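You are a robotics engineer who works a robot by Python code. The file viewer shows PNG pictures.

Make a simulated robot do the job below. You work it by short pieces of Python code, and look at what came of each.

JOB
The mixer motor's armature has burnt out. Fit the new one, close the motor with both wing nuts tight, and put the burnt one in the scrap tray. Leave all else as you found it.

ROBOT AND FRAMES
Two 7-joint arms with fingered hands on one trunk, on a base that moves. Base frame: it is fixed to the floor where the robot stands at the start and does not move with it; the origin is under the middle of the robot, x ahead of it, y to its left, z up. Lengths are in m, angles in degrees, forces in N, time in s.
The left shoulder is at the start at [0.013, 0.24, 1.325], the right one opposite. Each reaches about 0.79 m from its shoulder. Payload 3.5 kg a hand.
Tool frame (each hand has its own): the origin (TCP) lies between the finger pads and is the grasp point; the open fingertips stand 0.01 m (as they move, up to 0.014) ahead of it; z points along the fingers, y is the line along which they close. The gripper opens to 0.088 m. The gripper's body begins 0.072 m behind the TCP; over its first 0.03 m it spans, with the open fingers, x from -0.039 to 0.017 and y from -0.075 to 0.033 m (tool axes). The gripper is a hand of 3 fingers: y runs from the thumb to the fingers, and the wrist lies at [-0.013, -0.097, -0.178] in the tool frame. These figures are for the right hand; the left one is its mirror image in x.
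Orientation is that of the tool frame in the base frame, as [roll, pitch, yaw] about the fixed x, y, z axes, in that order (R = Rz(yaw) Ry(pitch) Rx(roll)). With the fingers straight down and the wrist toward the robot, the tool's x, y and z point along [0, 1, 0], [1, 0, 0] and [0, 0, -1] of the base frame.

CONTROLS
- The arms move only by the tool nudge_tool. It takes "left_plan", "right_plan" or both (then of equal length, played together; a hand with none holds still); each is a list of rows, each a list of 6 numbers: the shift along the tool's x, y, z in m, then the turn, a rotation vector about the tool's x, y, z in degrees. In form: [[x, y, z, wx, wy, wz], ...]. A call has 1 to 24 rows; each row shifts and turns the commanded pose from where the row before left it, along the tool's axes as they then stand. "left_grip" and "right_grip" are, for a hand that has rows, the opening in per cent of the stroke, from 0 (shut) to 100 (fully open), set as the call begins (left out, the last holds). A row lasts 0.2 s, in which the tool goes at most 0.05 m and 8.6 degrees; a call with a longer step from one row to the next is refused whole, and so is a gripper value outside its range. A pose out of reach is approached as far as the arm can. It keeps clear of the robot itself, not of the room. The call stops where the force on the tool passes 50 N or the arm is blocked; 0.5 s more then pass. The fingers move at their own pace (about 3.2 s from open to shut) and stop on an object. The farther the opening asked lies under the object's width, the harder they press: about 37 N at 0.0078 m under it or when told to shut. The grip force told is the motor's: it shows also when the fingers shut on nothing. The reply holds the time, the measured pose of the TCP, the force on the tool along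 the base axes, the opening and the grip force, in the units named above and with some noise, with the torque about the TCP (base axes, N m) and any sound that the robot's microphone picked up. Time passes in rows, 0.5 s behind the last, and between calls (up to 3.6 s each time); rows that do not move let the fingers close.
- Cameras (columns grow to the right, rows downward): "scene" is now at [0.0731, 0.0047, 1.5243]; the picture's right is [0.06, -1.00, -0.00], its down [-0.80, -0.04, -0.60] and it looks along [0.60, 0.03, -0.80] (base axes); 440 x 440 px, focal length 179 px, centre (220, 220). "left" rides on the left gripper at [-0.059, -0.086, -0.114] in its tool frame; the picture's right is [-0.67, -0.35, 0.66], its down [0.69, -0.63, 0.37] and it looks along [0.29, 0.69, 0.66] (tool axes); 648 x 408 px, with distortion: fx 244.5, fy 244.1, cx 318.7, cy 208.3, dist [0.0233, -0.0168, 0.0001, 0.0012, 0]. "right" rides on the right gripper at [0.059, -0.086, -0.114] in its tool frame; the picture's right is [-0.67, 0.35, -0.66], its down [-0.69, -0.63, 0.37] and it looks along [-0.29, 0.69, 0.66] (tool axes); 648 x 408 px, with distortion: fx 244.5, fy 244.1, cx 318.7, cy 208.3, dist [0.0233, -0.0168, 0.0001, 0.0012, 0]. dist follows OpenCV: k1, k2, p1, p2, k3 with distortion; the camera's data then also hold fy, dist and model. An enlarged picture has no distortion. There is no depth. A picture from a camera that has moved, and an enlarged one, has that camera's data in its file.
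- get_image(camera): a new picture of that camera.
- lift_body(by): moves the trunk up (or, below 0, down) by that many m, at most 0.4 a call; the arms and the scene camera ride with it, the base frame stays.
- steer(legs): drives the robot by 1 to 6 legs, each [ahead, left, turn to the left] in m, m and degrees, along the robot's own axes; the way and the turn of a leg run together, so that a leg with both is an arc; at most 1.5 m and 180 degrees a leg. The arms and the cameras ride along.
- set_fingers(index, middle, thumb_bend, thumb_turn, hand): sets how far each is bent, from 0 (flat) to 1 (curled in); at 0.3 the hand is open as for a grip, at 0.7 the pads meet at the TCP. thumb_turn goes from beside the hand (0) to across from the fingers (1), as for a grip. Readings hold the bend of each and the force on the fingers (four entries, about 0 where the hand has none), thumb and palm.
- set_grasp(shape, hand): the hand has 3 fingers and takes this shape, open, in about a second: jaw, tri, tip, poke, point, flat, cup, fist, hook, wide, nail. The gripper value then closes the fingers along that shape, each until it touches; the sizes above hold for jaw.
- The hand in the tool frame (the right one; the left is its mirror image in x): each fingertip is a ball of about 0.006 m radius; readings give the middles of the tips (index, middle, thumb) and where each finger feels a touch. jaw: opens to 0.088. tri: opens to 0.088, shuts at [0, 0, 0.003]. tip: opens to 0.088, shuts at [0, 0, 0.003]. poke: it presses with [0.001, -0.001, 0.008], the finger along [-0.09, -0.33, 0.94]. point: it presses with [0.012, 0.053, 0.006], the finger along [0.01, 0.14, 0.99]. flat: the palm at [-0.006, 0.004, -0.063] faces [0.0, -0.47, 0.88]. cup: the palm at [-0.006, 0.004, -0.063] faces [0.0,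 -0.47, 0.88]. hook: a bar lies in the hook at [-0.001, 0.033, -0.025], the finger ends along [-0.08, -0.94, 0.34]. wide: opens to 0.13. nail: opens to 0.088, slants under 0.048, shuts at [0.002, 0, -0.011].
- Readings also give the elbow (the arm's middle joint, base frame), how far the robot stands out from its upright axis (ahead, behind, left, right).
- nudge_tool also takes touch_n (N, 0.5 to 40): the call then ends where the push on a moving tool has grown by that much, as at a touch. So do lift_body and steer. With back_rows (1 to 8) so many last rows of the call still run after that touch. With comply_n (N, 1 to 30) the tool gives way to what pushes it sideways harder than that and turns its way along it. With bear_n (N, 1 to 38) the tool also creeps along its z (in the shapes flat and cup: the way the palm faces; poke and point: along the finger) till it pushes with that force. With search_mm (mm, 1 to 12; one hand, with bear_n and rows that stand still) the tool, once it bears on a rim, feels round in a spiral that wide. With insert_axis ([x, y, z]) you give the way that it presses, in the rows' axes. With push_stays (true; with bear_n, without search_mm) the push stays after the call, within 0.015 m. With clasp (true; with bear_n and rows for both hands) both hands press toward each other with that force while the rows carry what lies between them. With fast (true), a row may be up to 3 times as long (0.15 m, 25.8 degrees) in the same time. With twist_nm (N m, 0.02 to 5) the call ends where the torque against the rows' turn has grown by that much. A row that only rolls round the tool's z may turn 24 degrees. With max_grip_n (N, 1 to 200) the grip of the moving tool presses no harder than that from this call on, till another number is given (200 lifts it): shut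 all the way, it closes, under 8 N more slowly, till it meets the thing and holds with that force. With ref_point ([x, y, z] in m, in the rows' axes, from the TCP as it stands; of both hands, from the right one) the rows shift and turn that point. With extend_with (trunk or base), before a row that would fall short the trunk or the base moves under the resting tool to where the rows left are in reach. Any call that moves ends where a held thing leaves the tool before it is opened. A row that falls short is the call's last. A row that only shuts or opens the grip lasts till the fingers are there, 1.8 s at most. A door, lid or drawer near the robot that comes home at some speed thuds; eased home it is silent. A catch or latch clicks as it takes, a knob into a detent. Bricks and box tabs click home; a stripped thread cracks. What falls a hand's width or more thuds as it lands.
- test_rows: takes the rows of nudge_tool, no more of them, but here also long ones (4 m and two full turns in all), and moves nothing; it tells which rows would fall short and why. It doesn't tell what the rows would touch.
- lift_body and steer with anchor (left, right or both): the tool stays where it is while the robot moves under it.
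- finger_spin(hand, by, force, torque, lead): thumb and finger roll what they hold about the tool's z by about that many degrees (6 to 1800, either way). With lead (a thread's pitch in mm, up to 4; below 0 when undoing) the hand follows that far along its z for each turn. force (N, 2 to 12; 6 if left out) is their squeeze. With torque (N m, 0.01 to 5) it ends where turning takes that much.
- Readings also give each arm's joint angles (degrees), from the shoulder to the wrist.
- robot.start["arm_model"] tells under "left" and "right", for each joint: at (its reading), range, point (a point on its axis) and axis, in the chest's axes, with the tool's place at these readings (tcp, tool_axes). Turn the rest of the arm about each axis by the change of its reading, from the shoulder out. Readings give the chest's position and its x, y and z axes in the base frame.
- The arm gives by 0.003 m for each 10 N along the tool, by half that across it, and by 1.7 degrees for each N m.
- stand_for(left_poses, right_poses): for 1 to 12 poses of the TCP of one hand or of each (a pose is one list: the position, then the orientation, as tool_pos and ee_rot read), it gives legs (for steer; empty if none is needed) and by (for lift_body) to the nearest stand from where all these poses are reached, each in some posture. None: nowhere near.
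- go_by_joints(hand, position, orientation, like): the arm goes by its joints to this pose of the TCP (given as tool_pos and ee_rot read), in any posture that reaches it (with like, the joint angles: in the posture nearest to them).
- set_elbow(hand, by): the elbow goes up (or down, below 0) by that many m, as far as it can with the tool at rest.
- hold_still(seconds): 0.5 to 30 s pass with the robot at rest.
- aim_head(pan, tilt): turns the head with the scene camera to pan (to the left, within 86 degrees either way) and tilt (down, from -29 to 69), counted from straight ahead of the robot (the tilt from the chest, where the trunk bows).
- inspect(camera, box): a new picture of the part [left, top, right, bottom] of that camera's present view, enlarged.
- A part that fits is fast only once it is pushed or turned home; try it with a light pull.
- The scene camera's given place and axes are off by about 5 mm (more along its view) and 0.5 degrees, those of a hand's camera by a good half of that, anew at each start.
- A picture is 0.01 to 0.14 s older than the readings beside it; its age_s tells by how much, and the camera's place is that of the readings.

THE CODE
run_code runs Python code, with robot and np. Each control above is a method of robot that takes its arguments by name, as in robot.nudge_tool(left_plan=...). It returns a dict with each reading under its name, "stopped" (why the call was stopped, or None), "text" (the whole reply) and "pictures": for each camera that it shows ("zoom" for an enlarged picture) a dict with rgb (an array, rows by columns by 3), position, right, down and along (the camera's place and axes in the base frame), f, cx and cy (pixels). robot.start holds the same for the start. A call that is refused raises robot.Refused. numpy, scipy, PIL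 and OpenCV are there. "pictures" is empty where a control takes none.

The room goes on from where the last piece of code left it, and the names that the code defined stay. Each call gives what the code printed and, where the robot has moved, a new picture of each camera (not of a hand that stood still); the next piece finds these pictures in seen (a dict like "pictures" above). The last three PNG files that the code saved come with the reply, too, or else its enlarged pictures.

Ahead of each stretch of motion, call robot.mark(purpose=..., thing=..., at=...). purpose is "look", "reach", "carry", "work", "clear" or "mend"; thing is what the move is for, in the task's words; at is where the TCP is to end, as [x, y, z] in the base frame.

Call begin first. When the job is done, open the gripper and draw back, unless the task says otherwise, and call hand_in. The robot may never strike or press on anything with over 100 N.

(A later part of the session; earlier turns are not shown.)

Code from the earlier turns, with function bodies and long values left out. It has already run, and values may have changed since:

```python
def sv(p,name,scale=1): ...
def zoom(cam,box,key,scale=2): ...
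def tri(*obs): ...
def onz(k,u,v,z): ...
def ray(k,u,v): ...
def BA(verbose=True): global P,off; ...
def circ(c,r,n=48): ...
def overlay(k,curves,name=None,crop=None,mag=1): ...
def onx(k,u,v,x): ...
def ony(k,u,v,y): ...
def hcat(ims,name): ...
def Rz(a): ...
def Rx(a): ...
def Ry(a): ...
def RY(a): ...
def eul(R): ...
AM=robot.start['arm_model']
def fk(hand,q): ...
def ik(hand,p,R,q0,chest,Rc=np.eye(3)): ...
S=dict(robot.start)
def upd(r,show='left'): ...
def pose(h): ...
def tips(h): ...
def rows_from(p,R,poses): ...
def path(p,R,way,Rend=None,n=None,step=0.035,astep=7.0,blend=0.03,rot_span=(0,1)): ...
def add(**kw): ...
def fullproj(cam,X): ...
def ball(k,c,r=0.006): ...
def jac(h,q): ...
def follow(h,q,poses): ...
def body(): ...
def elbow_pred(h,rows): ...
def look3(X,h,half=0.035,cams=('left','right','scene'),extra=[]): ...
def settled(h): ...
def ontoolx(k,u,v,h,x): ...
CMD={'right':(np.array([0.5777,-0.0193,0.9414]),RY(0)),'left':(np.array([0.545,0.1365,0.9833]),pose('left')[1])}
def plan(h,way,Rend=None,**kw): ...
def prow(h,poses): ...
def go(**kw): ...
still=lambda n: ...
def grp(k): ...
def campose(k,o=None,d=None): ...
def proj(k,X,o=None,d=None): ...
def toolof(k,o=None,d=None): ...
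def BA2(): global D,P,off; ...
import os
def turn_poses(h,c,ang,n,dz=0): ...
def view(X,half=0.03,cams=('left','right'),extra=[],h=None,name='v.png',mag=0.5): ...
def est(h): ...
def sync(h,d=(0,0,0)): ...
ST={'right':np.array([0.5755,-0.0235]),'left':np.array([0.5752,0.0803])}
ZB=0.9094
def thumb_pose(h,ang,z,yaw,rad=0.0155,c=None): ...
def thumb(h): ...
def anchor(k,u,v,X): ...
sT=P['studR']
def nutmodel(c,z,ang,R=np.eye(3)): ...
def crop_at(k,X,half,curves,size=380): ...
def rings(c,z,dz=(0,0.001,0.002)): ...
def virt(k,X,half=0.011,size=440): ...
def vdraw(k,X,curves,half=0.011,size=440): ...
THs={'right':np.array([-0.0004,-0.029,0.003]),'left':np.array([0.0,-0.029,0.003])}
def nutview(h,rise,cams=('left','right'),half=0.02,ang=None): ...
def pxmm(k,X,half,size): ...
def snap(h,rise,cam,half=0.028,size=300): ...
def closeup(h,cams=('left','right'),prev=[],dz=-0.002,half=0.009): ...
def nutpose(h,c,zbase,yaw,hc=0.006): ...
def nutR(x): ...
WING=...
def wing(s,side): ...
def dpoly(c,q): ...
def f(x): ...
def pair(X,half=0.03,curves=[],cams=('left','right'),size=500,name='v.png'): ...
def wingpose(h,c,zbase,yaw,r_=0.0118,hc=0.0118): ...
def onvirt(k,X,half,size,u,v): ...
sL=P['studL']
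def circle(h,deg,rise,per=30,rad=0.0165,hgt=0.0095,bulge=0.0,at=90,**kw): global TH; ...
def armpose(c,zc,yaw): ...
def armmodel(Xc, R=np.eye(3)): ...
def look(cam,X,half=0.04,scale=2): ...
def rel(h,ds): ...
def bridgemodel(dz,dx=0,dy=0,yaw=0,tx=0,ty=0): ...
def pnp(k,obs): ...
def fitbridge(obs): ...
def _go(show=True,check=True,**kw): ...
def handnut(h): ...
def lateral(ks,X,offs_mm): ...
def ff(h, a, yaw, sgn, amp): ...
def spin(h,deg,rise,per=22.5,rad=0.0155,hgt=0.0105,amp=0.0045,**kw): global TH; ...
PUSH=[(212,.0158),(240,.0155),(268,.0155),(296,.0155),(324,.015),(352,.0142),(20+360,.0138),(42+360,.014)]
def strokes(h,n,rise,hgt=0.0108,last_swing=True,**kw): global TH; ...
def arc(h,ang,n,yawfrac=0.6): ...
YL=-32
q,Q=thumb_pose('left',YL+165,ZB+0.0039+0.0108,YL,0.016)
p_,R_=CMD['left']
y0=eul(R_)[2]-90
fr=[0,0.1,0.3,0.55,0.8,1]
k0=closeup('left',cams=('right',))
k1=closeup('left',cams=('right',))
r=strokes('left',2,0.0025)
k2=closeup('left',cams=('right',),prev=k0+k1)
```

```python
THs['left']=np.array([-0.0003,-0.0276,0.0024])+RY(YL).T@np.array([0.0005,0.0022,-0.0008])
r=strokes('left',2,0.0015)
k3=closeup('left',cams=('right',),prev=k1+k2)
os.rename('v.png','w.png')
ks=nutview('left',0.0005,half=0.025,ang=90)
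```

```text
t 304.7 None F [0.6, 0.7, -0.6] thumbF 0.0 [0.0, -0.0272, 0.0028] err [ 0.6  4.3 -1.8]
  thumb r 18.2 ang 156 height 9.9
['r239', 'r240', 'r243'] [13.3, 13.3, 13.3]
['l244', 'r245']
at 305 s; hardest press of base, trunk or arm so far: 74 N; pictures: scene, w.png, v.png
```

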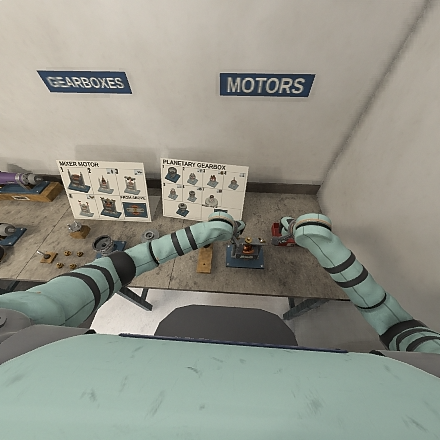

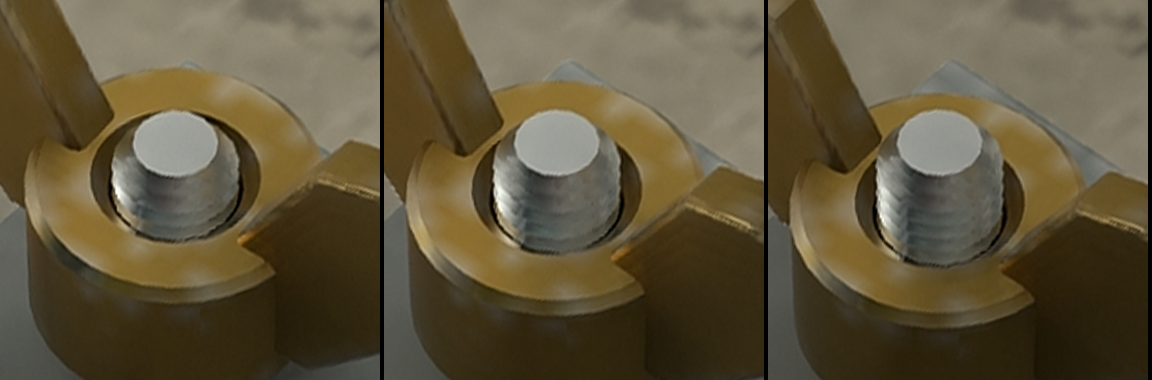

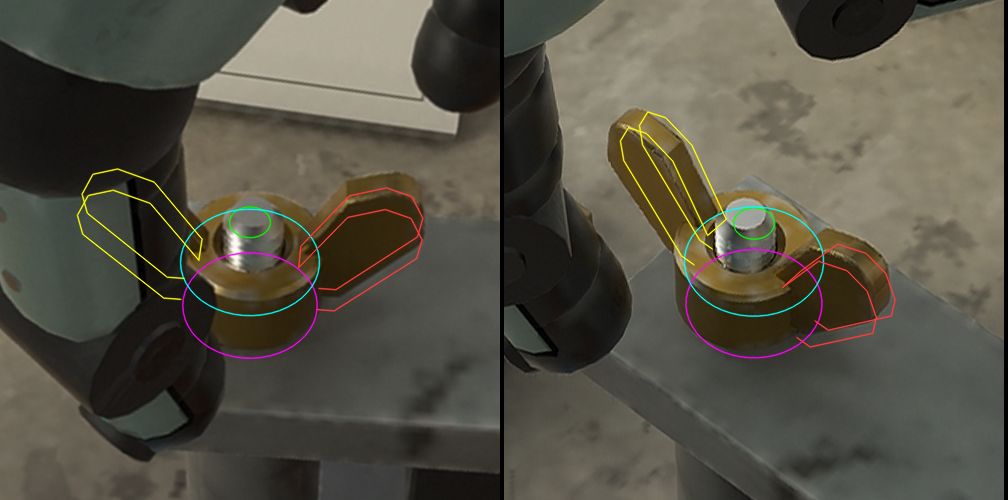

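```python
ks=[look('left',sL+[0,0,-0.002],0.022),look('left',sT+[0,0,-0.002],0.022),look('right',sL+[0,0,-0.002],0.022),look('right',sT+[0,0,-0.002],0.022)]
for k in ks: os.remove(k+'.png')
Xs=[sL,sT,sL,sT]
hcat([vdraw(k,x+[0,0,-0.003],[],0.010,380) for k,x in zip(ks,Xs)],'v.png'); print([round(float(pxmm(k,x+[0,0,-0.003],0.010,380)),2) for k,x in zip(ks,Xs)])
```

```text
[12.44, 14.44, 11.93, 9.84]
at 305 s; hardest press of base, trunk or arm so far: 74 N; pictures: v.png
```

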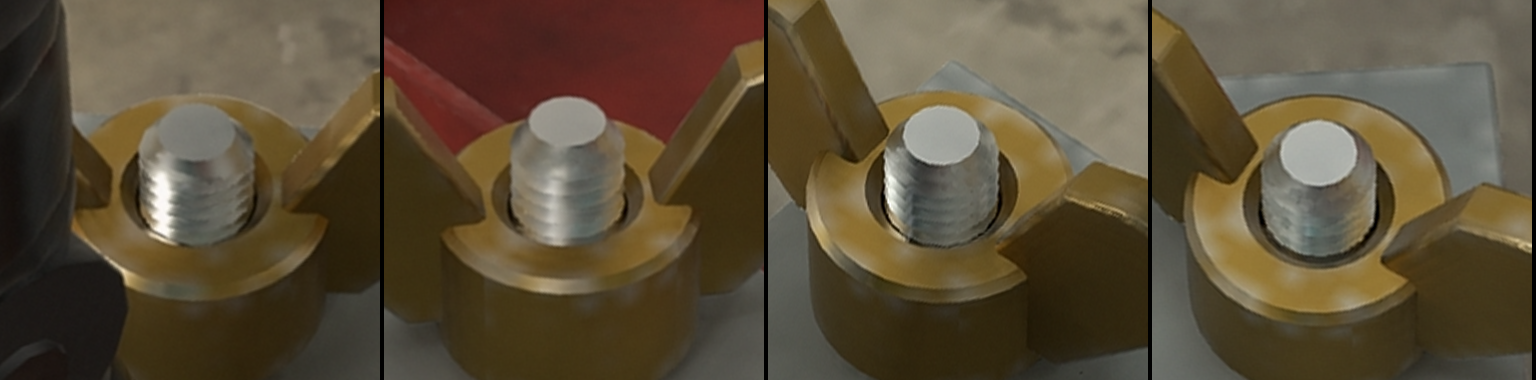

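```python
TH=THs['left']; z_=ZB+0.0108
ps=[thumb_pose('left',YL-th,z_+0.0005*(1-j/8),YL,rr) for j,(th,rr) in enumerate(PUSH)]
ps+=[thumb_pose('left',a,z_+0.0003,yw,rr) for a,rr,yw in [(-72,.025,-30),(-100,.029,-22),(-135,.029,-14),(-170,.029,-6)]]
q,Q=wingpose('left',ST['left'],ZB,2,r_=0.012,hc=0.0112); q=q-np.array([0.0005,0.002,-0.0008]); ps.append((q,Q))
r=go(left_plan=prow('left',ps),show=False)
print(r['stopped'],r['left_force'],r['left_finger forces'],r['left_fingertips'],est('left')-CMD['left'][0]); print(r['text'][-400:])
k4=closeup('left',cams=('right',),prev=k2+k3)
os.rename('v.png','w.png')
tp=tips('left')+settled('left')[0]-pose('left')[0]
ks=pair(np.array([*ST['left'],ZB+0.009]),0.03,nutmodel(sL,ZB,94)+[np.array([tp[0],tp[2]])])
```

```text
None [-0.6, -0.4, 0.0] [0.0, 0.0, 0.1, 0.1, 0.0, 0.1] [[-0.0004, 0.0264, 0.0034], [0.0063, -0.0025, -0.0405], [0.0, -0.0272, 0.0028]] [ 0.0005  0.001  -0.0034]
ow a turn about the tool's z of: [160.0, -20.0]
trunk travel left (down, up): [-0.398, 0.056]
robot x, y, heading: [0.1484, 0.1095, 0.0]
stands out: [0.475, 0.262, 0.306, 0.457]
chest position: [0.1211, 0.1075, 1.3245]
chest axes: [[0.9999, 0.0004, -0.011], [-0.0004, 1.0, 0.0009], [0.011, -0.0009, 0.9999]]
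head pan, tilt: [3.2, 52.4]
hardest press of base, trunk or arm so far: 74 N
stops so far: 1
['r240', 'r243', 'r250'] [13.3, 13.3, 13.4]
['l251', 'r252']
at 308 s; hardest press of base, trunk or arm so far: 74 N; pictures: scene, left, w.png, v.png
```

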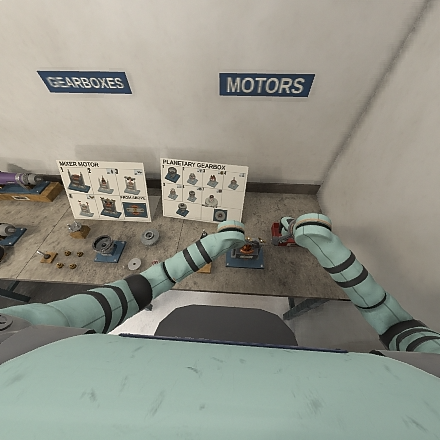

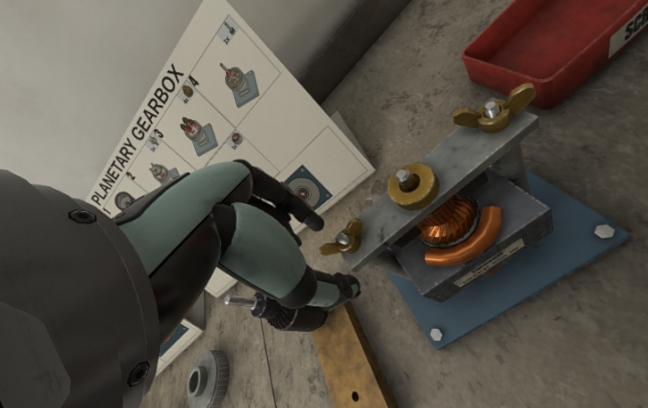

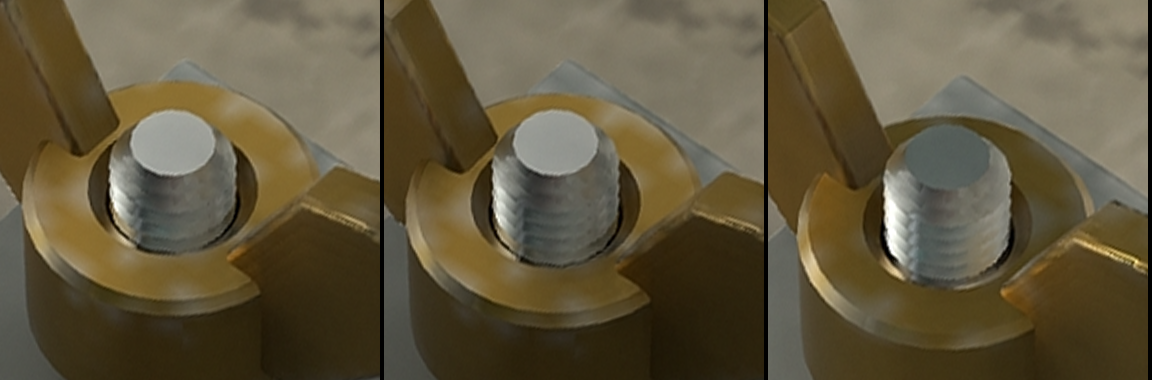

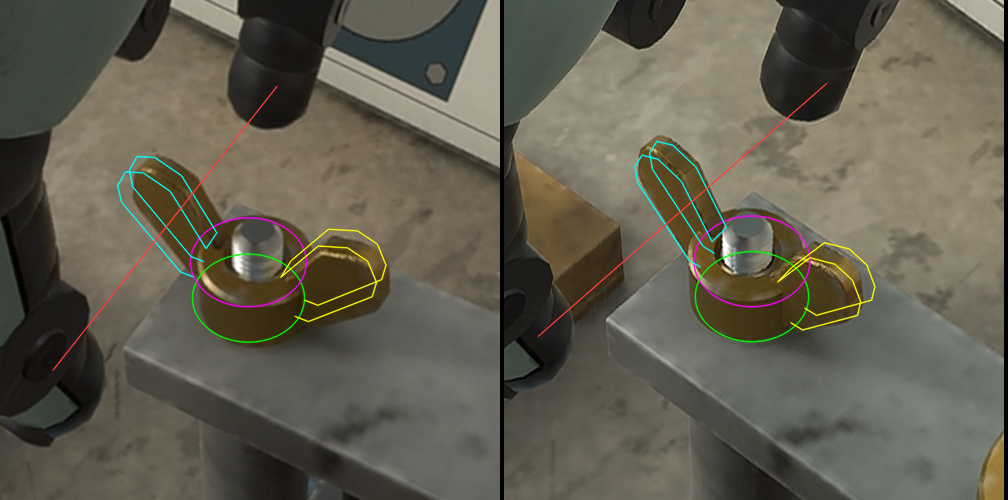

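```python
r=go(left_plan=rel('left',[(0.0003,0.0012,0.002)])+still(7),left_grip=0,max_grip_n=12,show=False)
def rep(r,h='left'):
    d=est(h)-np.array([*ST[h],ZB]); R_=CMD[h][1]
    print('t',r['time_s'],r['stopped'],'F',r[h+'_force'],'Ftool',(R_.T@np.array(r[h+'_force'])).round(1),'T',r.get(h+'_torque'),'ff',r[h+'_finger forces'],'tips',r[h+'_fingertips'][0],r[h+'_fingertips'][2],'touch',r.get(h+'_touch'))
    print('  tcp r',round(np.hypot(*d[:2])*1000,1),'ang',round(np.degrees(np.arctan2(d[1],d[0]))),'h',round(d[2]*1000-3.5,1),'yaw',round(eul(R_)[2]-90,1),'err',((est(h)-CMD[h][0])*1000).round(1),[l for l in r['text'].split('\n') if 'sound' in l.lower() or 'heard' in l.lower()])
rep(r)
ks=pair(np.array([*ST['left'],ZB+0.009]),0.025,nutmodel(sL,ZB,89))
```

```text
t 309.8 None F [1.7, 0.2, -0.2] Ftool [0.1 1.7 0.2] T [0.01, -0.01, 0.01] ff [6.9, 0.0, 0.1, 0.0, 5.2, 0.1] tips [-0.0017, 0.0042, 0.0035] [0.0001, -0.0061, 0.0017] touch [[-0.0016, 0.0018, 0.0044], None, [0.0, -0.0008, 0.0027]]
  tcp r 12.9 ang 85 h 10.8 yaw 2.0 err [ 0.8  1.7 -3.2] []
['l253', 'r254']
at 310 s; hardest press of base, trunk or arm so far: 74 N; pictures: scene, left, v.png
```

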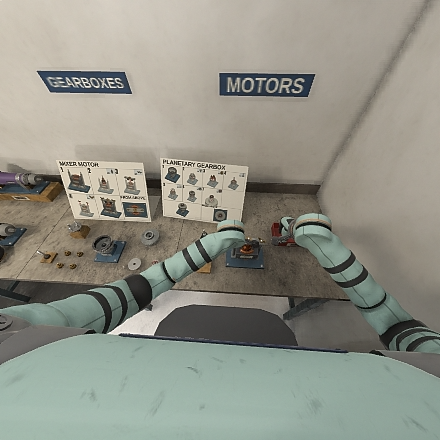

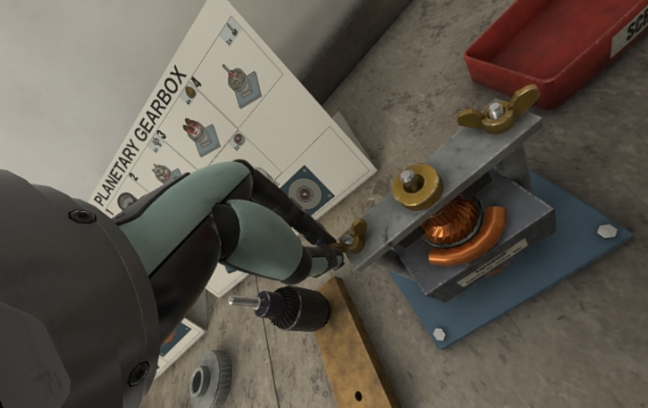

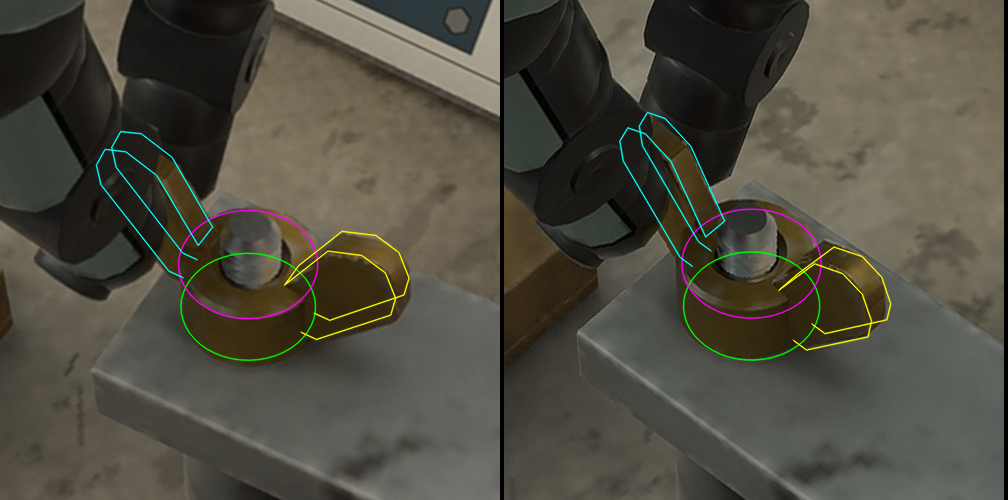

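```python
def arc2(h,ang,n,yawfrac=0.6,e=(0,0),dr=0):
    p,R=CMD[h]; c=np.array([ST[h][0]-e[0],ST[h][1]-e[1],p[2]]); r0=np.linalg.norm(p-c)
    return prow(h,[(c+Rz(a)@(p-c)*(1+dr/r0*a/ang),Rz(a*yawfrac)@R) for a in np.linspace(0,ang,n+1)[1:]])
robot.mark(purpose='work',thing='left wing nut',at=[0.586,0.086,0.924])
r=go(left_plan=arc2('left',-55,6,0.65,e=(0.0005,0.0015))+still(2),show=False); rep(r)
ks=pair(np.array([*ST['left'],ZB+0.009]),0.025,nutmodel(sL,ZB,55))
```

```text
t 311.5 None F [-0.8, 4.0, 0.4] Ftool [ 2.9 -2.9 -0.4] T [0.01, -0.02, -0.02] ff [9.6, 0.0, 0.0, 0.1, 11.9, 0.1] tips [-0.0019, 0.0049, 0.0035] [-0.0001, -0.007, 0.0016] touch [[-0.0024, 0.0003, 0.0027], None, [0.0003, -0.0036, 0.0018]]
  tcp r 14.5 ang 45 h 10.3 yaw -33.8 err [-0.2  5.1 -3.7] []
['l255', 'r256']
at 312 s; hardest press of base, trunk or arm so far: 74 N; pictures: scene, left, v.png
```

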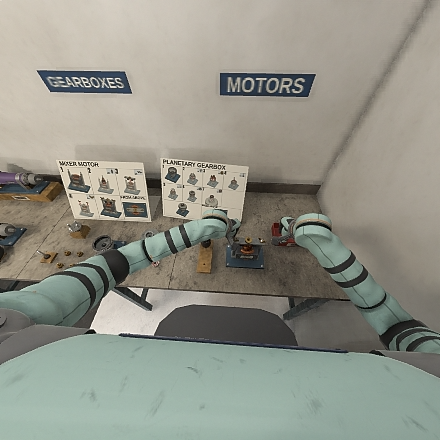

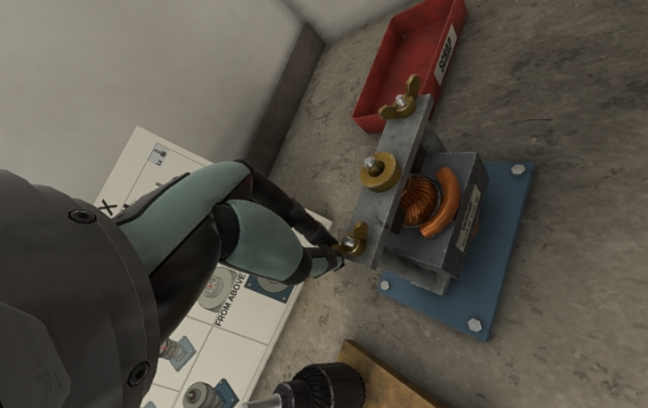

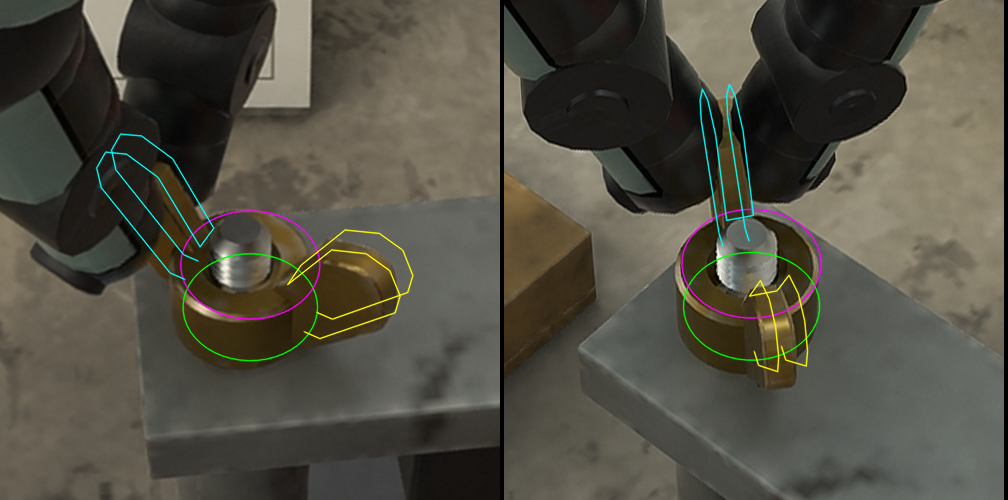

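```python
r=go(left_plan=arc2('left',-40,5,0.7,e=(0.0,0.003))+still(2),show=False); rep(r)
ks=pair(np.array([*ST['left'],ZB+0.009]),0.025,nutmodel(sL,ZB,25))
```

```text
t 313.0 None F [1.5, 5.2, 0.3] Ftool [ 3.8 -3.9 -0.3] T [0.01, -0.03, -0.01] ff [8.1, 0.0, 0.0, 0.0, 13.0, 0.0] tips [-0.0026, 0.0023, 0.0029] [-0.0004, -0.0082, 0.0021] touch [[-0.0016, -0.0012, 0.0032], None, [-0.0006, -0.0041, 0.0019]]
  tcp r 14.7 ang 12 h 11.8 yaw -61.8 err [ 1.2  6.5 -2.2] []
['l257', 'r258']
at 313 s; hardest press of base, trunk or arm so far: 74 N; pictures: scene, left, v.png
```

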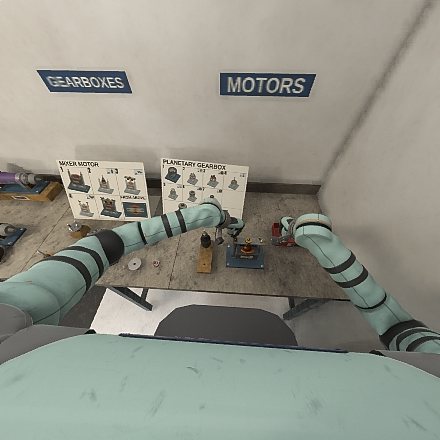

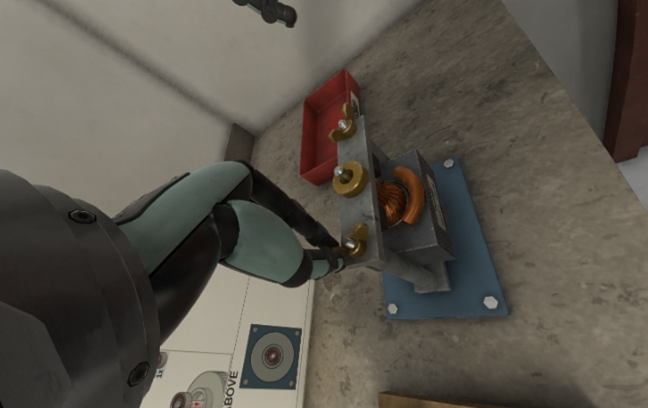

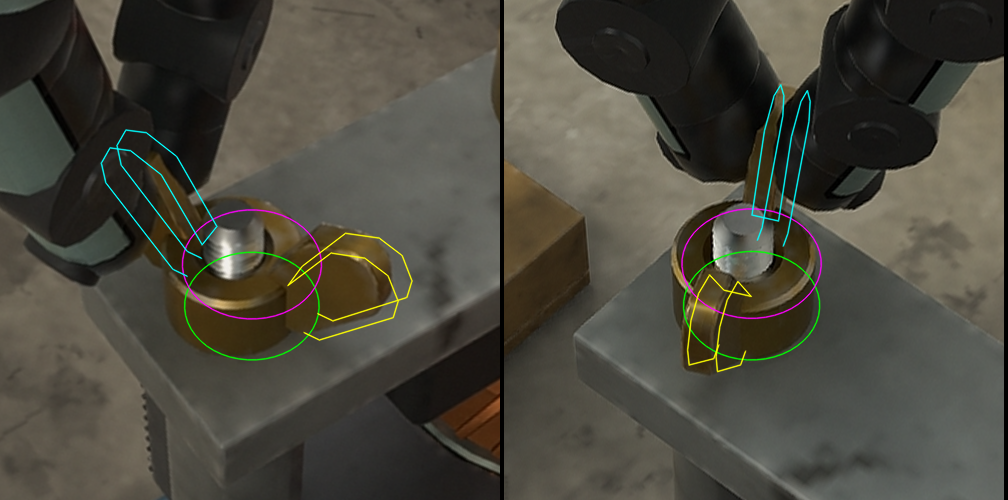

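```python
print(S['left_elbow'] if 'left_elbow' in S else [k for k in S if 'left' in k])
r=go(left_plan=arc2('left',-45,5,0.6,e=(0.0005,0.004))+still(2),show=False); rep(r)
ks=pair(np.array([*ST['left'],ZB+0.009]),0.025,nutmodel(sL,ZB,-5))
```

```text
[0.3975, 0.4134, 1.138]
t 314.8 None F [4.4, 11.8, 0.5] Ftool [  4.7 -11.7  -0.5] T [0.06, 0.01, 0.0] ff [4.8, 0.0, 0.1, 0.1, 15.4, 0.0] tips [-0.0012, 0.0001, 0.0023] [0.0006, -0.0111, 0.0031] touch [[-0.002, -0.004, 0.0022], None, [0.0013, -0.0074, 0.0028]]
  tcp r 14.7 ang -15 h 11.9 yaw -88.8 err [ 4.6  9.4 -2.1] []
['l259', 'r260']
at 315 s; hardest press of base, trunk or arm so far: 74 N; pictures: scene, left, v.png
```

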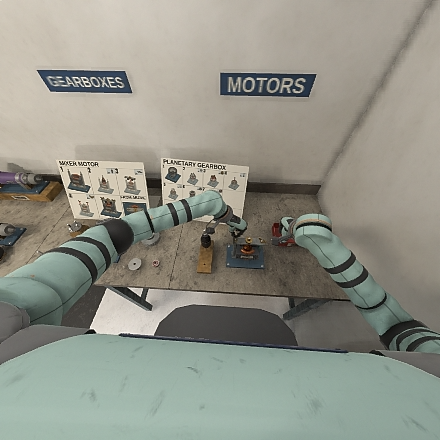

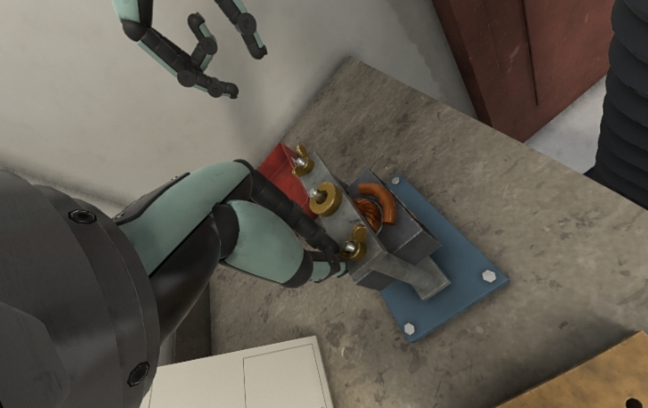

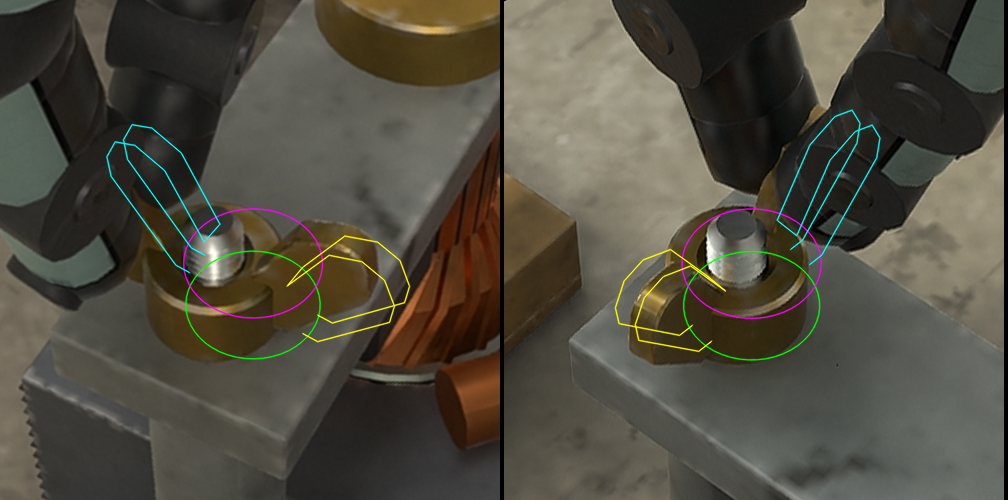

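```python
ka=closeup('left',cams=('right',),half=0.02,dz=-0.005)
r=go(left_plan=rel('left',[(0.0006,-0.0014,0)]*3)+still(2),left_grip=0,max_grip_n=18,show=False); rep(r)
kb=closeup('left',cams=('right','left'),prev=ka,half=0.02,dz=-0.005)
```

```text
['r261'] [5.9]
t 316.0 None F [2.6, 14.7, 2.0] Ftool [  2.9 -14.6  -2. ] T [0.07, -0.01, -0.02] ff [7.3, 0.1, 0.0, 0.0, 23.0, 0.0] tips [-0.002, -0.0013, 0.0011] [0.0006, -0.0111, 0.0031] touch [[-0.0017, -0.0052, 0.0013], None, [-0.0007, -0.0086, 0.0033]]
  tcp r 15.7 ang -23 h 10.9 yaw -88.8 err [ 3.1 11.4 -3.1] []
['r261', 'r262', 'l263'] [5.9, 5.9, 5.9]
at 316 s; hardest press of base, trunk or arm so far: 74 N; pictures: scene, v.png
```

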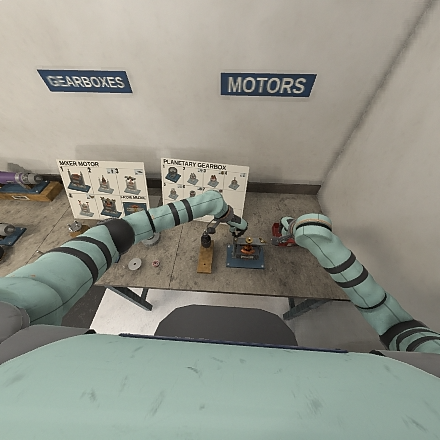

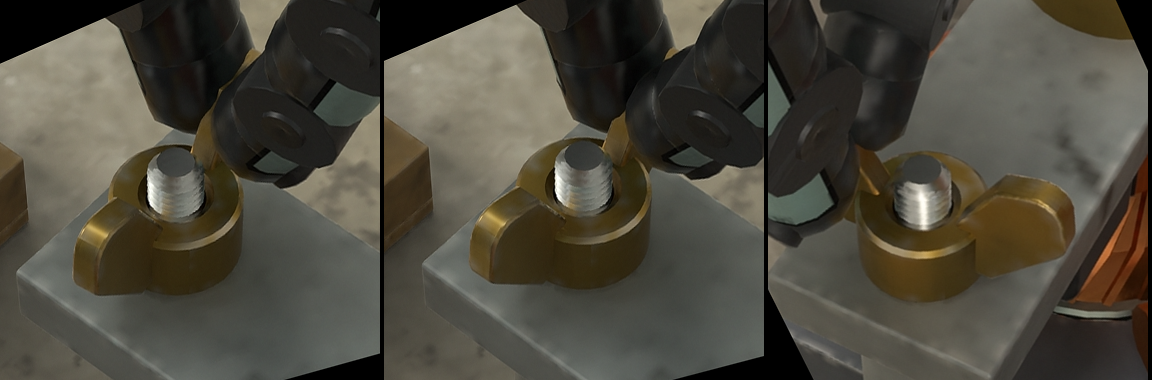

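```python
def tighten(h,ang,push,n,e=(0.0005,0.003),dx=0,dz=0):
    p,R=CMD[h]; c=np.array([ST[h][0]-e[0],ST[h][1]-e[1],p[2]]); ps=[]
    for f in np.linspace(0,1,n+1)[1:]:
        Q=Rz(ang*f)@R; ps.append((c+Rz(ang*f)@(p-c)+Q@np.array([dx*f,push*f,0])+[0,0,dz*f],Q))
    return prow(h,ps)
r=go(left_plan=tighten('left',-16,0.006,5)+still(2),left_grip=0,max_grip_n=26,show=False); rep(r)
kc=closeup('left',cams=('right','left'),prev=kb[:1],half=0.02,dz=-0.005)
```

```text
t 317.6 None F [8.3, 17.9, 0.5] Ftool [  3.5 -19.4  -0.5] T [0.13, -0.05, 0.05] ff [13.7, 0.0, 0.0, 0.0, 34.1, 0.1] tips [-0.002, -0.0046, 0.0] [0.0015, -0.0141, 0.0034] touch [[-0.0034, -0.0082, 0.0003], None, [0.0016, -0.0108, 0.0032]]
  tcp r 15.8 ang -49 h 11.8 yaw -104.8 err [ 5.  14.  -2.2] []
['r262', 'r264', 'l265'] [5.9, 5.9, 5.8]
at 318 s; hardest press of base, trunk or arm so far: 74 N; pictures: scene, left, v.png
```

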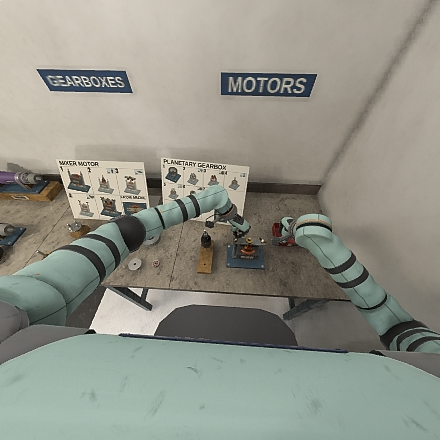

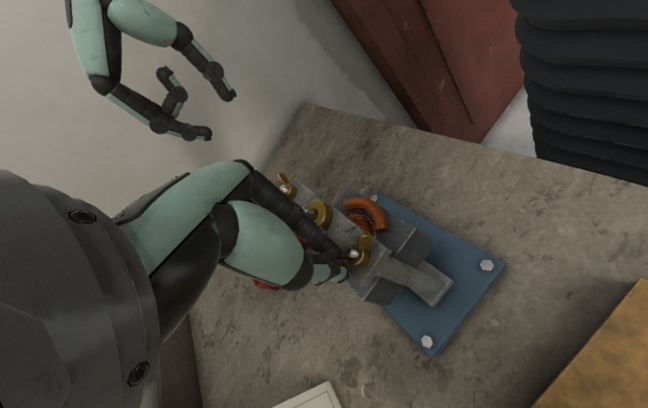

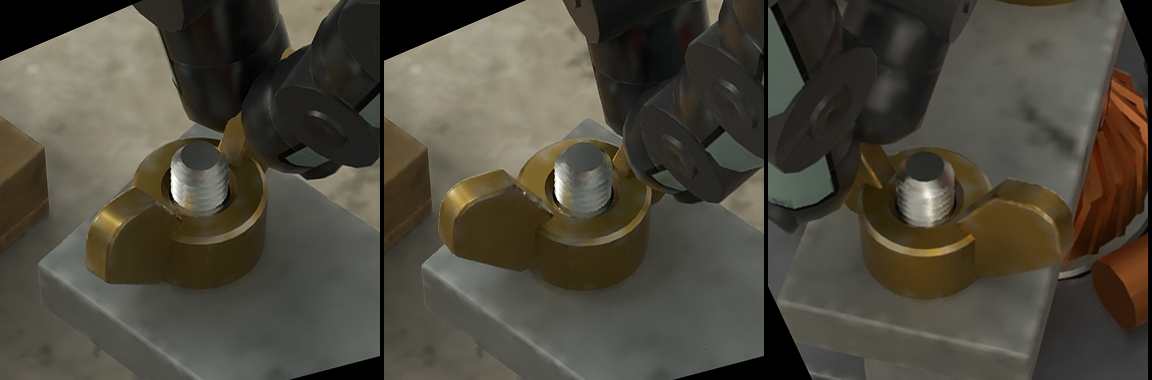

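```python
r=go(left_plan=tighten('left',-18,0.005,5)+still(2),left_grip=0,max_grip_n=32,show=False); rep(r)
kd=closeup('left',cams=('right','left'),prev=kc[:1],half=0.02,dz=-0.005); print(S['left_elbow'])
```

```text
t 319.1 None F [17.3, 22.9, 1.9] Ftool [  2.2 -28.6  -1.9] T [0.1, -0.13, 0.03] ff [17.1, 0.0, 0.0, 0.1, 43.3, 0.1] tips [-0.0045, -0.0126, -0.0032] [0.0023, -0.0179, 0.0038] touch [[-0.001, -0.0114, 0.0009], None, [0.0015, -0.0152, 0.0038]]
  tcp r 16.6 ang -75 h 12.2 yaw -122.8 err [ 9.2 14.9 -1.8] []
['r264', 'r266', 'l267'] [5.9, 5.9, 5.7]
[0.432, 0.3287, 1.1714]
at 319 s; hardest press of base, trunk or arm so far: 74 N; pictures: scene, left, v.png
```

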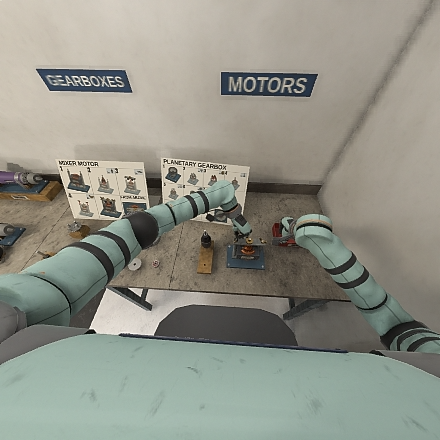

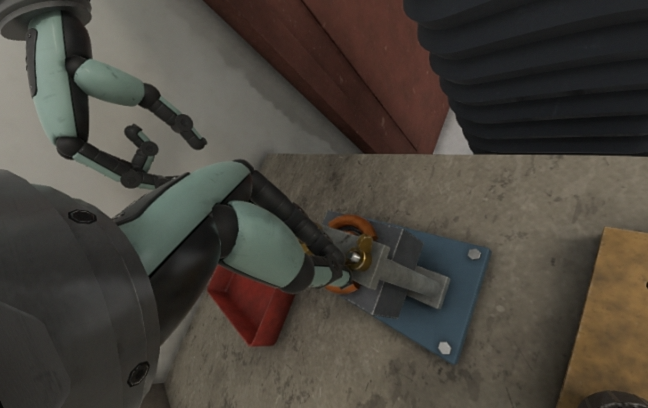

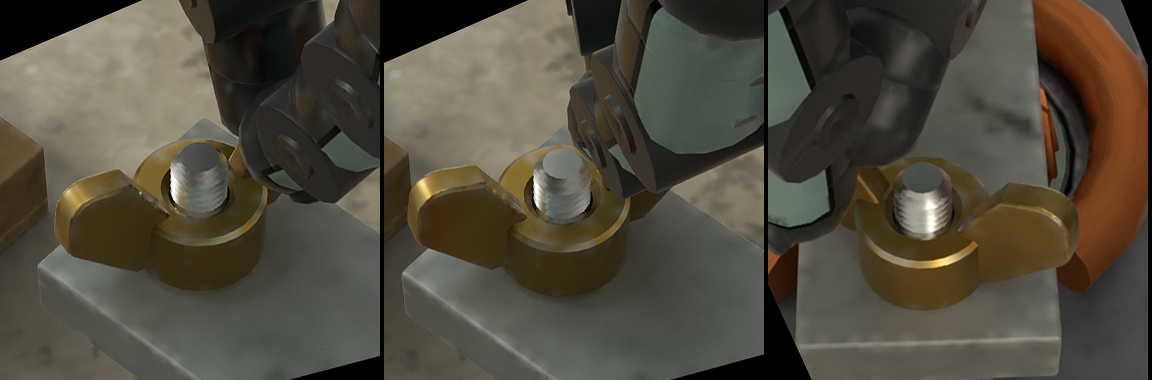

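```python
print(AM['right']['range'])
def RB(phi,dl): return RY(phi-90)@Ry(90-dl)
print(RB(0,0).round(2))
def simchain(h,legs,verbose=True):
    q=np.array(S[h+'_joint angles'],float); C=np.array(S['chest axes']).T; c0=np.array(S['chest position'])
    p,R=pose(h); pc,Rc,J=fk(h,q); off=p-(c0+C@pc); eo=np.array(S[h+'_elbow'])-(c0+C@J[3]); rg=np.array(AM[h]['range'])
    out=[]
    for way,Re,dz in legs:
        c0=c0+[0,0,dz]; p=p+[0,0,dz]
        ps=path(p,R,way,Re); qs=follow(h,q,[(C.T@(a-off-c0),C.T@b) for a,b in ps])
        E=np.array([c0+C@fk(h,x)[2][3]+eo for x in qs]); q=qs[-1]; p,R=ps[-1]
        mg=min(np.min(np.array(qs)-rg[:,0]),np.min(rg[:,1]-np.array(qs)))
        out.append((E[:,1].min(),mg))
        if verbose: print('   elbow min y',E[:,1].min().round(3),'end',E[-1].round(3),'q',q.round(),'margin',round(mg))
    return out
for wait,Rw in [((0.56,-0.13,1.06),RB(80,15)),((0.60,-0.15,1.05),RB(75,15)),((0.62,-0.14,1.05),RB(70,45)),((0.58,-0.14,1.05),RB(60,15))]:
    print(wait)
    simchain('right',[([wait],Rw,0),([(0.55,0.13,1.02)],RB(75,12),0),([(0.66,-0.15,1.0)],RB(90,102),0),([(0.695,-0.21,0.88),(0.695,-0.21,0.788)],None,-0.09)])
```

```text
[[-66.0, 170.0], [-23.0, 147.0], [-147.0, 147.0], [2.0, 144.0], [-164.0, 164.0], [-164.0, 164.0], [-172.0, 172.0]]
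[[ 0.  0.  1.]
 [ 0. -1.  0.]
 [ 1.  0. -0.]]
(0.56, -0.13, 1.06)
   elbow min y -0.324 end [ 0.142 -0.305  1.076] q [ -8.  34.   3. 109. 109. -48.  31.] margin 19
   elbow min y -0.301 end [ 0.131 -0.105  1.024] q [-10.  -4. -21. 109.  50. -33.  43.] margin 19
   elbow min y -0.236 end [ 0.309 -0.236  1.078] q [  23.   23.  -13.  102.   38. -102.   49.] margin 19
   elbow min y -0.262 end [ 0.313 -0.251  0.997] q [ 24.  27. -18.  73.  28. -66.  36.] margin 45
(0.6, -0.15, 1.05)
   elbow min y -0.321 end [ 0.169 -0.302  1.073] q [ -3.  33.   3. 102. 106. -45.  31.] margin 20
   elbow min y -0.299 end [ 0.132 -0.109  1.024] q [-10.  -3. -22. 109.  49. -33.  44.] margin 20
   elbow min y -0.24 end [ 0.31 -0.24  1.08] q [  23.   24.  -14.  102.   39. -102.   50.] margin 20
   elbow min y -0.265 end [ 0.314 -0.253  0.998] q [ 24.  27. -19.  73.  29. -66.  37.] margin 45
(0.62, -0.14, 1.05)
   elbow min y -0.306 end [ 0.212 -0.304  1.079] q [  5.  35.  -1. 114.  63. -67.  71.] margin 21
   elbow min y -0.299 end [ 0.143 -0.137  1.022] q [ -7.   3. -26. 109.  42. -28.  55.] margin 26
   elbow min y -0.267 end [ 0.317 -0.267  1.098] q [  25.   31.  -20.  102.   43. -101.   56.] margin 26
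   elbow min y -0.285 end [ 0.319 -0.268  1.01 ] q [ 26.  32. -26.  73.  31. -64.  42.] margin 45
(0.58, -0.14, 1.05)
   elbow min y -0.306 end [ 0.119 -0.293  1.07 ] q [-12.  32.  -2. 115.  66. -26.  59.] margin 19
   elbow min y -0.287 end [ 0.141 -0.133  1.022] q [ -8.   2. -25. 109.  43. -29.  53.] margin 25
   elbow min y -0.263 end [ 0.315 -0.263  1.095] q [  25.   30.  -19.  102.   42. -101.   55.] margin 25
   elbow min y -0.282 end [ 0.318 -0.266  1.009] q [ 26.  31. -25.  73.  31. -65.  41.] margin 45
at 319 s; hardest press of base, trunk or arm so far: 74 N; pictures: none, as the robot has not moved
```

```python
for wait,Rw in [((0.60,-0.14,0.96),RB(85,95)),((0.61,-0.15,0.96),RB(80,100)),((0.62,-0.14,0.97),RB(90,90)),((0.64,-0.14,1.0),RB(90,90)),((0.58,-0.13,0.93),RB(90,90))]:
    print(wait, (np.array(wait)+Rw@[0.059,-0.086,-0.114]).round(3))
    simchain('right',[([wait],Rw,0),([(0.59,-0.03,1.03)],RB(80,75),0),([(0.57,0.13,1.03)],RB(80,12),0),([(0.66,-0.15,1.0)],RB(90,102),0),([(0.695,-0.21,0.88),(0.695,-0.21,0.788)],None,-0.09)])
```

```text
(0.6, -0.14, 0.96) [ 0.52  -0.064  1.068]
   elbow min y -0.298 end [ 0.266 -0.298  1.091] q [ 16.  36. -26. 111.  41. -95.  70.] margin 23
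   elbow min y -0.291 end [ 0.282 -0.239  1.066] q [  18.   24.  -22.  121.   48. -107.   86.] margin 23
   elbow min y -0.239 end [ 0.195 -0.185  1.028] q [  2.  12. -30. 106.  43. -26.  65.] margin 23
   elbow min y -0.305 end [ 0.331 -0.305  1.136] q [ 30.  41. -32. 102.  48. -96.  66.] margin 31
   elbow min y -0.314 end [ 0.331 -0.29   1.033] q [ 30.  38. -37.  74.  35. -62.  50.] margin 45
(0.61, -0.15, 0.96) [ 0.539 -0.058  1.062]
   elbow min y -0.284 end [ 0.28  -0.284  1.089] q [  18.   34.  -27.  108.   39. -103.   74.] margin 24
   elbow min y -0.28 end [ 0.281 -0.236  1.064] q [  18.   23.  -22.  121.   48. -107.   86.] margin 23
   elbow min y -0.236 end [ 0.194 -0.183  1.027] q [  2.  12. -29. 106.  44. -27.  64.] margin 23
   elbow min y -0.303 end [ 0.33  -0.303  1.134] q [ 30.  41. -31. 102.  48. -96.  66.] margin 31
   elbow min y -0.312 end [ 0.33  -0.289  1.032] q [ 29.  38. -36.  74.  35. -62.  50.] margin 45
(0.62, -0.14, 0.97) [ 0.534 -0.081  1.084]
   elbow min y -0.307 end [ 0.275 -0.307  1.103] q [ 18.  39. -23. 108.  48. -87.  61.] margin 24
   elbow min y -0.3 end [ 0.285 -0.244  1.069] q [  19.   25.  -23.  121.   48. -107.   87.] margin 23
   elbow min y -0.244 end [ 0.197 -0.188  1.029] q [  3.  13. -30. 106.  42. -26.  67.] margin 23
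   elbow min y -0.308 end [ 0.333 -0.308  1.14 ] q [ 31.  42. -33. 102.  49. -96.  67.] margin 31
   elbow min y -0.316 end [ 0.332 -0.291  1.036] q [ 30.  38. -38.  74.  35. -62.  51.] margin 45
(0.64, -0.14, 1.0) [ 0.554 -0.081  1.114]
   elbow min y -0.302 end [ 0.298 -0.302  1.111] q [ 22.  38. -21. 106.  52. -92.  61.] margin 23
   elbow min y -0.296 end [ 0.285 -0.245  1.069] q [  19.   25.  -23.  121.   48. -107.   88.] margin 23
   elbow min y -0.244 end [ 0.197 -0.188  1.029] q [  3.  13. -30. 106.  42. -26.  67.] margin 23
   elbow min y -0.308 end [ 0.333 -0.308  1.141] q [ 31.  42. -33. 102.  49. -96.  67.] margin 31
   elbow min y -0.317 end [ 0.332 -0.292  1.036] q [ 30.  38. -38.  74.  35. -62.  51.] margin 45
(0.58, -0.13, 0.93) [ 0.494 -0.071  1.044]
   elbow min y -0.31 end [ 0.24 -0.31  1.09] q [ 11.  39. -27. 111.  40. -82.  64.] margin 23
   elbow min y -0.305 end [ 0.284 -0.242  1.068] q [  18.   25.  -23.  121.   48. -107.   87.] margin 23
   elbow min y -0.242 end [ 0.197 -0.187  1.028] q [  3.  13. -30. 106.  42. -26.  66.] margin 23
   elbow min y -0.307 end [ 0.332 -0.307  1.139] q [ 31.  42. -33. 102.  49. -96.  67.] margin 31
   elbow min y -0.315 end [ 0.332 -0.291  1.035] q [ 30.  38. -38.  74.  35. -62.  51.] margin 45
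at 319 s; hardest press of base, trunk or arm so far: 74 N; pictures: none, as the robot has not moved
```

```python
for wait,Rw in [((0.60,-0.10,1.07),RB(90,90)),((0.63,-0.11,1.07),RB(85,90)),((0.64,-0.12,1.05),RB(85,95)),((0.62,-0.09,1.08),RB(70,60)),((0.60,-0.08,1.08),RB(70,15))]:
    print(wait, (np.array(wait)+Rw@[0.059,-0.086,-0.114]).round(3))
    simchain('right',[([wait],Rw,0),([(0.57,0.13,1.03)],RB(80,12),0),([(0.66,-0.15,1.0)],RB(90,102),0),([(0.695,-0.21,0.88),(0.695,-0.21,0.788)],None,-0.09)])
```

```text
(0.6, -0.1, 1.07) [ 0.514 -0.041  1.184]
   elbow min y -0.283 end [ 0.31  -0.283  1.104] q [  24.   34.  -18.  121.   63. -118.   77.] margin 21
   elbow min y -0.281 end [ 0.179 -0.153  1.023] q [ -1.   6. -24. 106.  52. -32.  52.] margin 21
   elbow min y -0.277 end [ 0.32  -0.277  1.106] q [  26.   33.  -23.  102.   44. -100.   59.] margin 29
   elbow min y -0.293 end [ 0.322 -0.274  1.016] q [ 27.  33. -28.  73.  32. -64.  44.] margin 45
(0.63, -0.11, 1.07) [ 0.549 -0.044  1.184]
   elbow min y -0.276 end [ 0.327 -0.273  1.109] q [  28.   32.  -17.  115.   60. -117.   77.] margin 22
   elbow min y -0.272 end [ 0.181 -0.158  1.023] q [ -0.   7. -25. 106.  51. -31.  54.] margin 25
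   elbow min y -0.281 end [ 0.321 -0.281  1.11 ] q [ 27.  34. -24. 102.  45. -99.  60.] margin 30
   elbow min y -0.296 end [ 0.323 -0.276  1.018] q [ 27.  34. -29.  73.  32. -64.  45.] margin 45
(0.64, -0.12, 1.05) [ 0.56  -0.044  1.158]
   elbow min y -0.276 end [ 0.329 -0.272  1.11 ] q [  28.   32.  -20.  111.   55. -115.   74.] margin 22
   elbow min y -0.272 end [ 0.184 -0.163  1.024] q [  0.   8. -26. 106.  50. -30.  56.] margin 27
   elbow min y -0.286 end [ 0.323 -0.286  1.115] q [ 27.  36. -25. 102.  46. -99.  61.] margin 31
   elbow min y -0.299 end [ 0.324 -0.279  1.021] q [ 28.  35. -31.  73.  33. -63.  46.] margin 45
(0.62, -0.09, 1.08) [ 0.537 -0.066  1.208]
   elbow min y -0.278 end [ 0.273 -0.269  1.076] q [ 16.  29.  -8. 121.  56. -99.  88.] margin 21
   elbow min y -0.265 end [ 0.187 -0.17   1.025] q [  1.   9. -27. 106.  48. -29.  58.] margin 22
   elbow min y -0.291 end [ 0.325 -0.291  1.12 ] q [ 28.  37. -27. 102.  46. -98.  63.] margin 31
   elbow min y -0.303 end [ 0.326 -0.282  1.024] q [ 28.  35. -32.  73.  33. -63.  47.] margin 45
(0.6, -0.08, 1.08) [ 0.487 -0.14   1.166]
   elbow min y -0.297 end [ 0.167 -0.268  1.054] q [ -3.  27.  -3. 115.  72. -41.  58.] margin 20
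   elbow min y -0.262 end [ 0.175 -0.144  1.022] q [ -2.   4. -23. 106.  54. -34.  50.] margin 27
   elbow min y -0.27 end [ 0.318 -0.27   1.101] q [  26.   32.  -21.  102.   43. -100.   57.] margin 27
   elbow min y -0.288 end [ 0.32  -0.27   1.012] q [ 26.  32. -27.  73.  31. -64.  42.] margin 45
at 319 s; hardest press of base, trunk or arm so far: 74 N; pictures: none, as the robot has not moved
```

```python
print(WING, ST)
p_,R_=CMD['left']
ps=[(p_+R_@np.array([0,-0.024*f,0])+[0,0,dz],R_) for f,dz in [(0.3,0),(0.65,0),(0.95,0),(1,0.002),(1,0.010)]]
q,Q=wingpose('left',ST['right'],ZB,-37,r_=0.013,hc=0.0098); q=q-np.array([0.0005,0.002,-0.002])
pa=ps[-1][0]
ps+=path(pa,R_,[pa+[0.004,0,0.025],q+[0.003,0.003,0.035],q+[0,0,0.003]],Q,n=16,blend=0.02,rot_span=(0.1,0.85))
rowsL=prow('left',ps)
rowsR=plan('right',[np.array([0.63,-0.11,1.07])],RY(-5),n=9)+still(len(rowsL)-9)
robot.mark(purpose='reach',thing='right wing nut',at=q.tolist())
print(np.abs(np.array(rowsL)[:,3:]).max())
r=go(left_plan=rowsL,right_plan=rowsR,left_grip=28,show=False)
print(r['stopped'],r['left_force'],r['left_finger forces'],r['left_fingertips'],est('left')-CMD['left'][0]); body()
tp=tips('left')+settled('left')[0]-pose('left')[0]
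ks=pair(np.array([*ST['left'],ZB+0.009]),0.03,nutmodel(sL,ZB,-20),cams=('left','scene'),name='w.png')
ks=pair(np.array([*ST['right'],ZB+0.009]),0.03,nutmodel(sT,ZB,53)+[np.array([tp[0],tp[2]])],cams=('left','scene'))
```

```text
[[0.007  0.002 ]
 [0.0088 0.002 ]
 [0.0165 0.0112]
 [0.0168 0.014 ]
 [0.0155 0.017 ]
 [0.013  0.018 ]
 [0.0095 0.0165]
 [0.005  0.0085]] {'right': array([ 0.5752, -0.0233]), 'left': array([0.5752, 0.0803])}
9.074074074074147
Traceback (most recent call last):
  File "code149", line 11, in <module>
    r=go(left_plan=rowsL,right_plan=rowsR,left_grip=28,show=False)
  File "code21", line 9, in go
    r=_go(**kw)
  File "code99", line 10, in _go
    r=robot.nudge_tool(**kw); upd(r,(hs[0] if len(hs)==1 else 'both') if show else None)
Refused: row 10 steps farther than a row can; nothing moved
at 319 s; hardest press of base, trunk or arm so far: 74 N; pictures: scene
```

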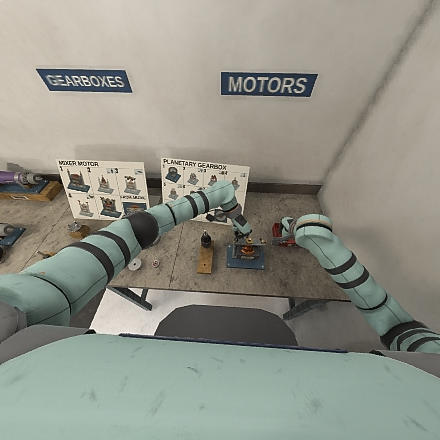

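```python
p_,R_=CMD['left']
ps=[(p_+R_@np.array([0,-0.024*f,0])+[0,0,dz],R_) for f,dz in [(0.3,0),(0.65,0),(0.95,0),(1,0.002),(1,0.010)]]
q,Q=wingpose('left',ST['right'],ZB,-37,r_=0.0128,hc=0.0108); q=q-np.array([0.0005,0.002,-0.002])
pa=ps[-1][0]
ps+=path(pa,R_,[pa+[0.004,0,0.025],q+[0.003,0.003,0.035],q+[0,0,0.001]],Q,n=17,blend=0.02,rot_span=(0.06,0.88))
rowsL=prow('left',ps)
rowsR=plan('right',[np.array([0.63,-0.11,1.07])],RY(-5),n=9)+still(len(rowsL)-9)
robot.mark(purpose='reach',thing='right wing nut',at=q.tolist())
print(np.abs(np.array(rowsL)[:,3:]).max())
r=go(left_plan=rowsL,right_plan=rowsR,left_grip=28,show=False)
print(r['stopped'],r['left_force'],r['left_finger forces'],r['left_fingertips'],est('left')-CMD['left'][0]); body()
tp=tips('left')+settled('left')[0]-pose('left')[0]
ks=pair(np.array([*ST['left'],ZB+0.009]),0.03,nutmodel(sL,ZB,-20),cams=('left','scene'),name='w.png')
ks=pair(np.array([*ST['right'],ZB+0.009]),0.03,nutmodel(sT,ZB,53)+[np.array([tp[0],tp[2]])],cams=('left','scene'))
```

```text
7.845295244655958
None [-0.8, 0.0, -0.7] [0.0, 0.1, 0.1, 0.0, 0.1, 0.0] [[0.0005, 0.0175, 0.0024], [0.0075, -0.0031, -0.0404], [0.0006, -0.0188, 0.0016]] [ 0.0021  0.004  -0.0014]
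  elbows [0.3264, -0.2656, 1.1119] [0.405, 0.3196, 1.1353] base [0.1484, 0.1095, 0.0] right edge y -0.342 chest [0.1227, 0.1071, 1.3245]
['l268', 's269']
['l270', 's271']
at 324 s; hardest press of base, trunk or arm so far: 74 N; pictures: scene, right, left, w.png, v.png
```

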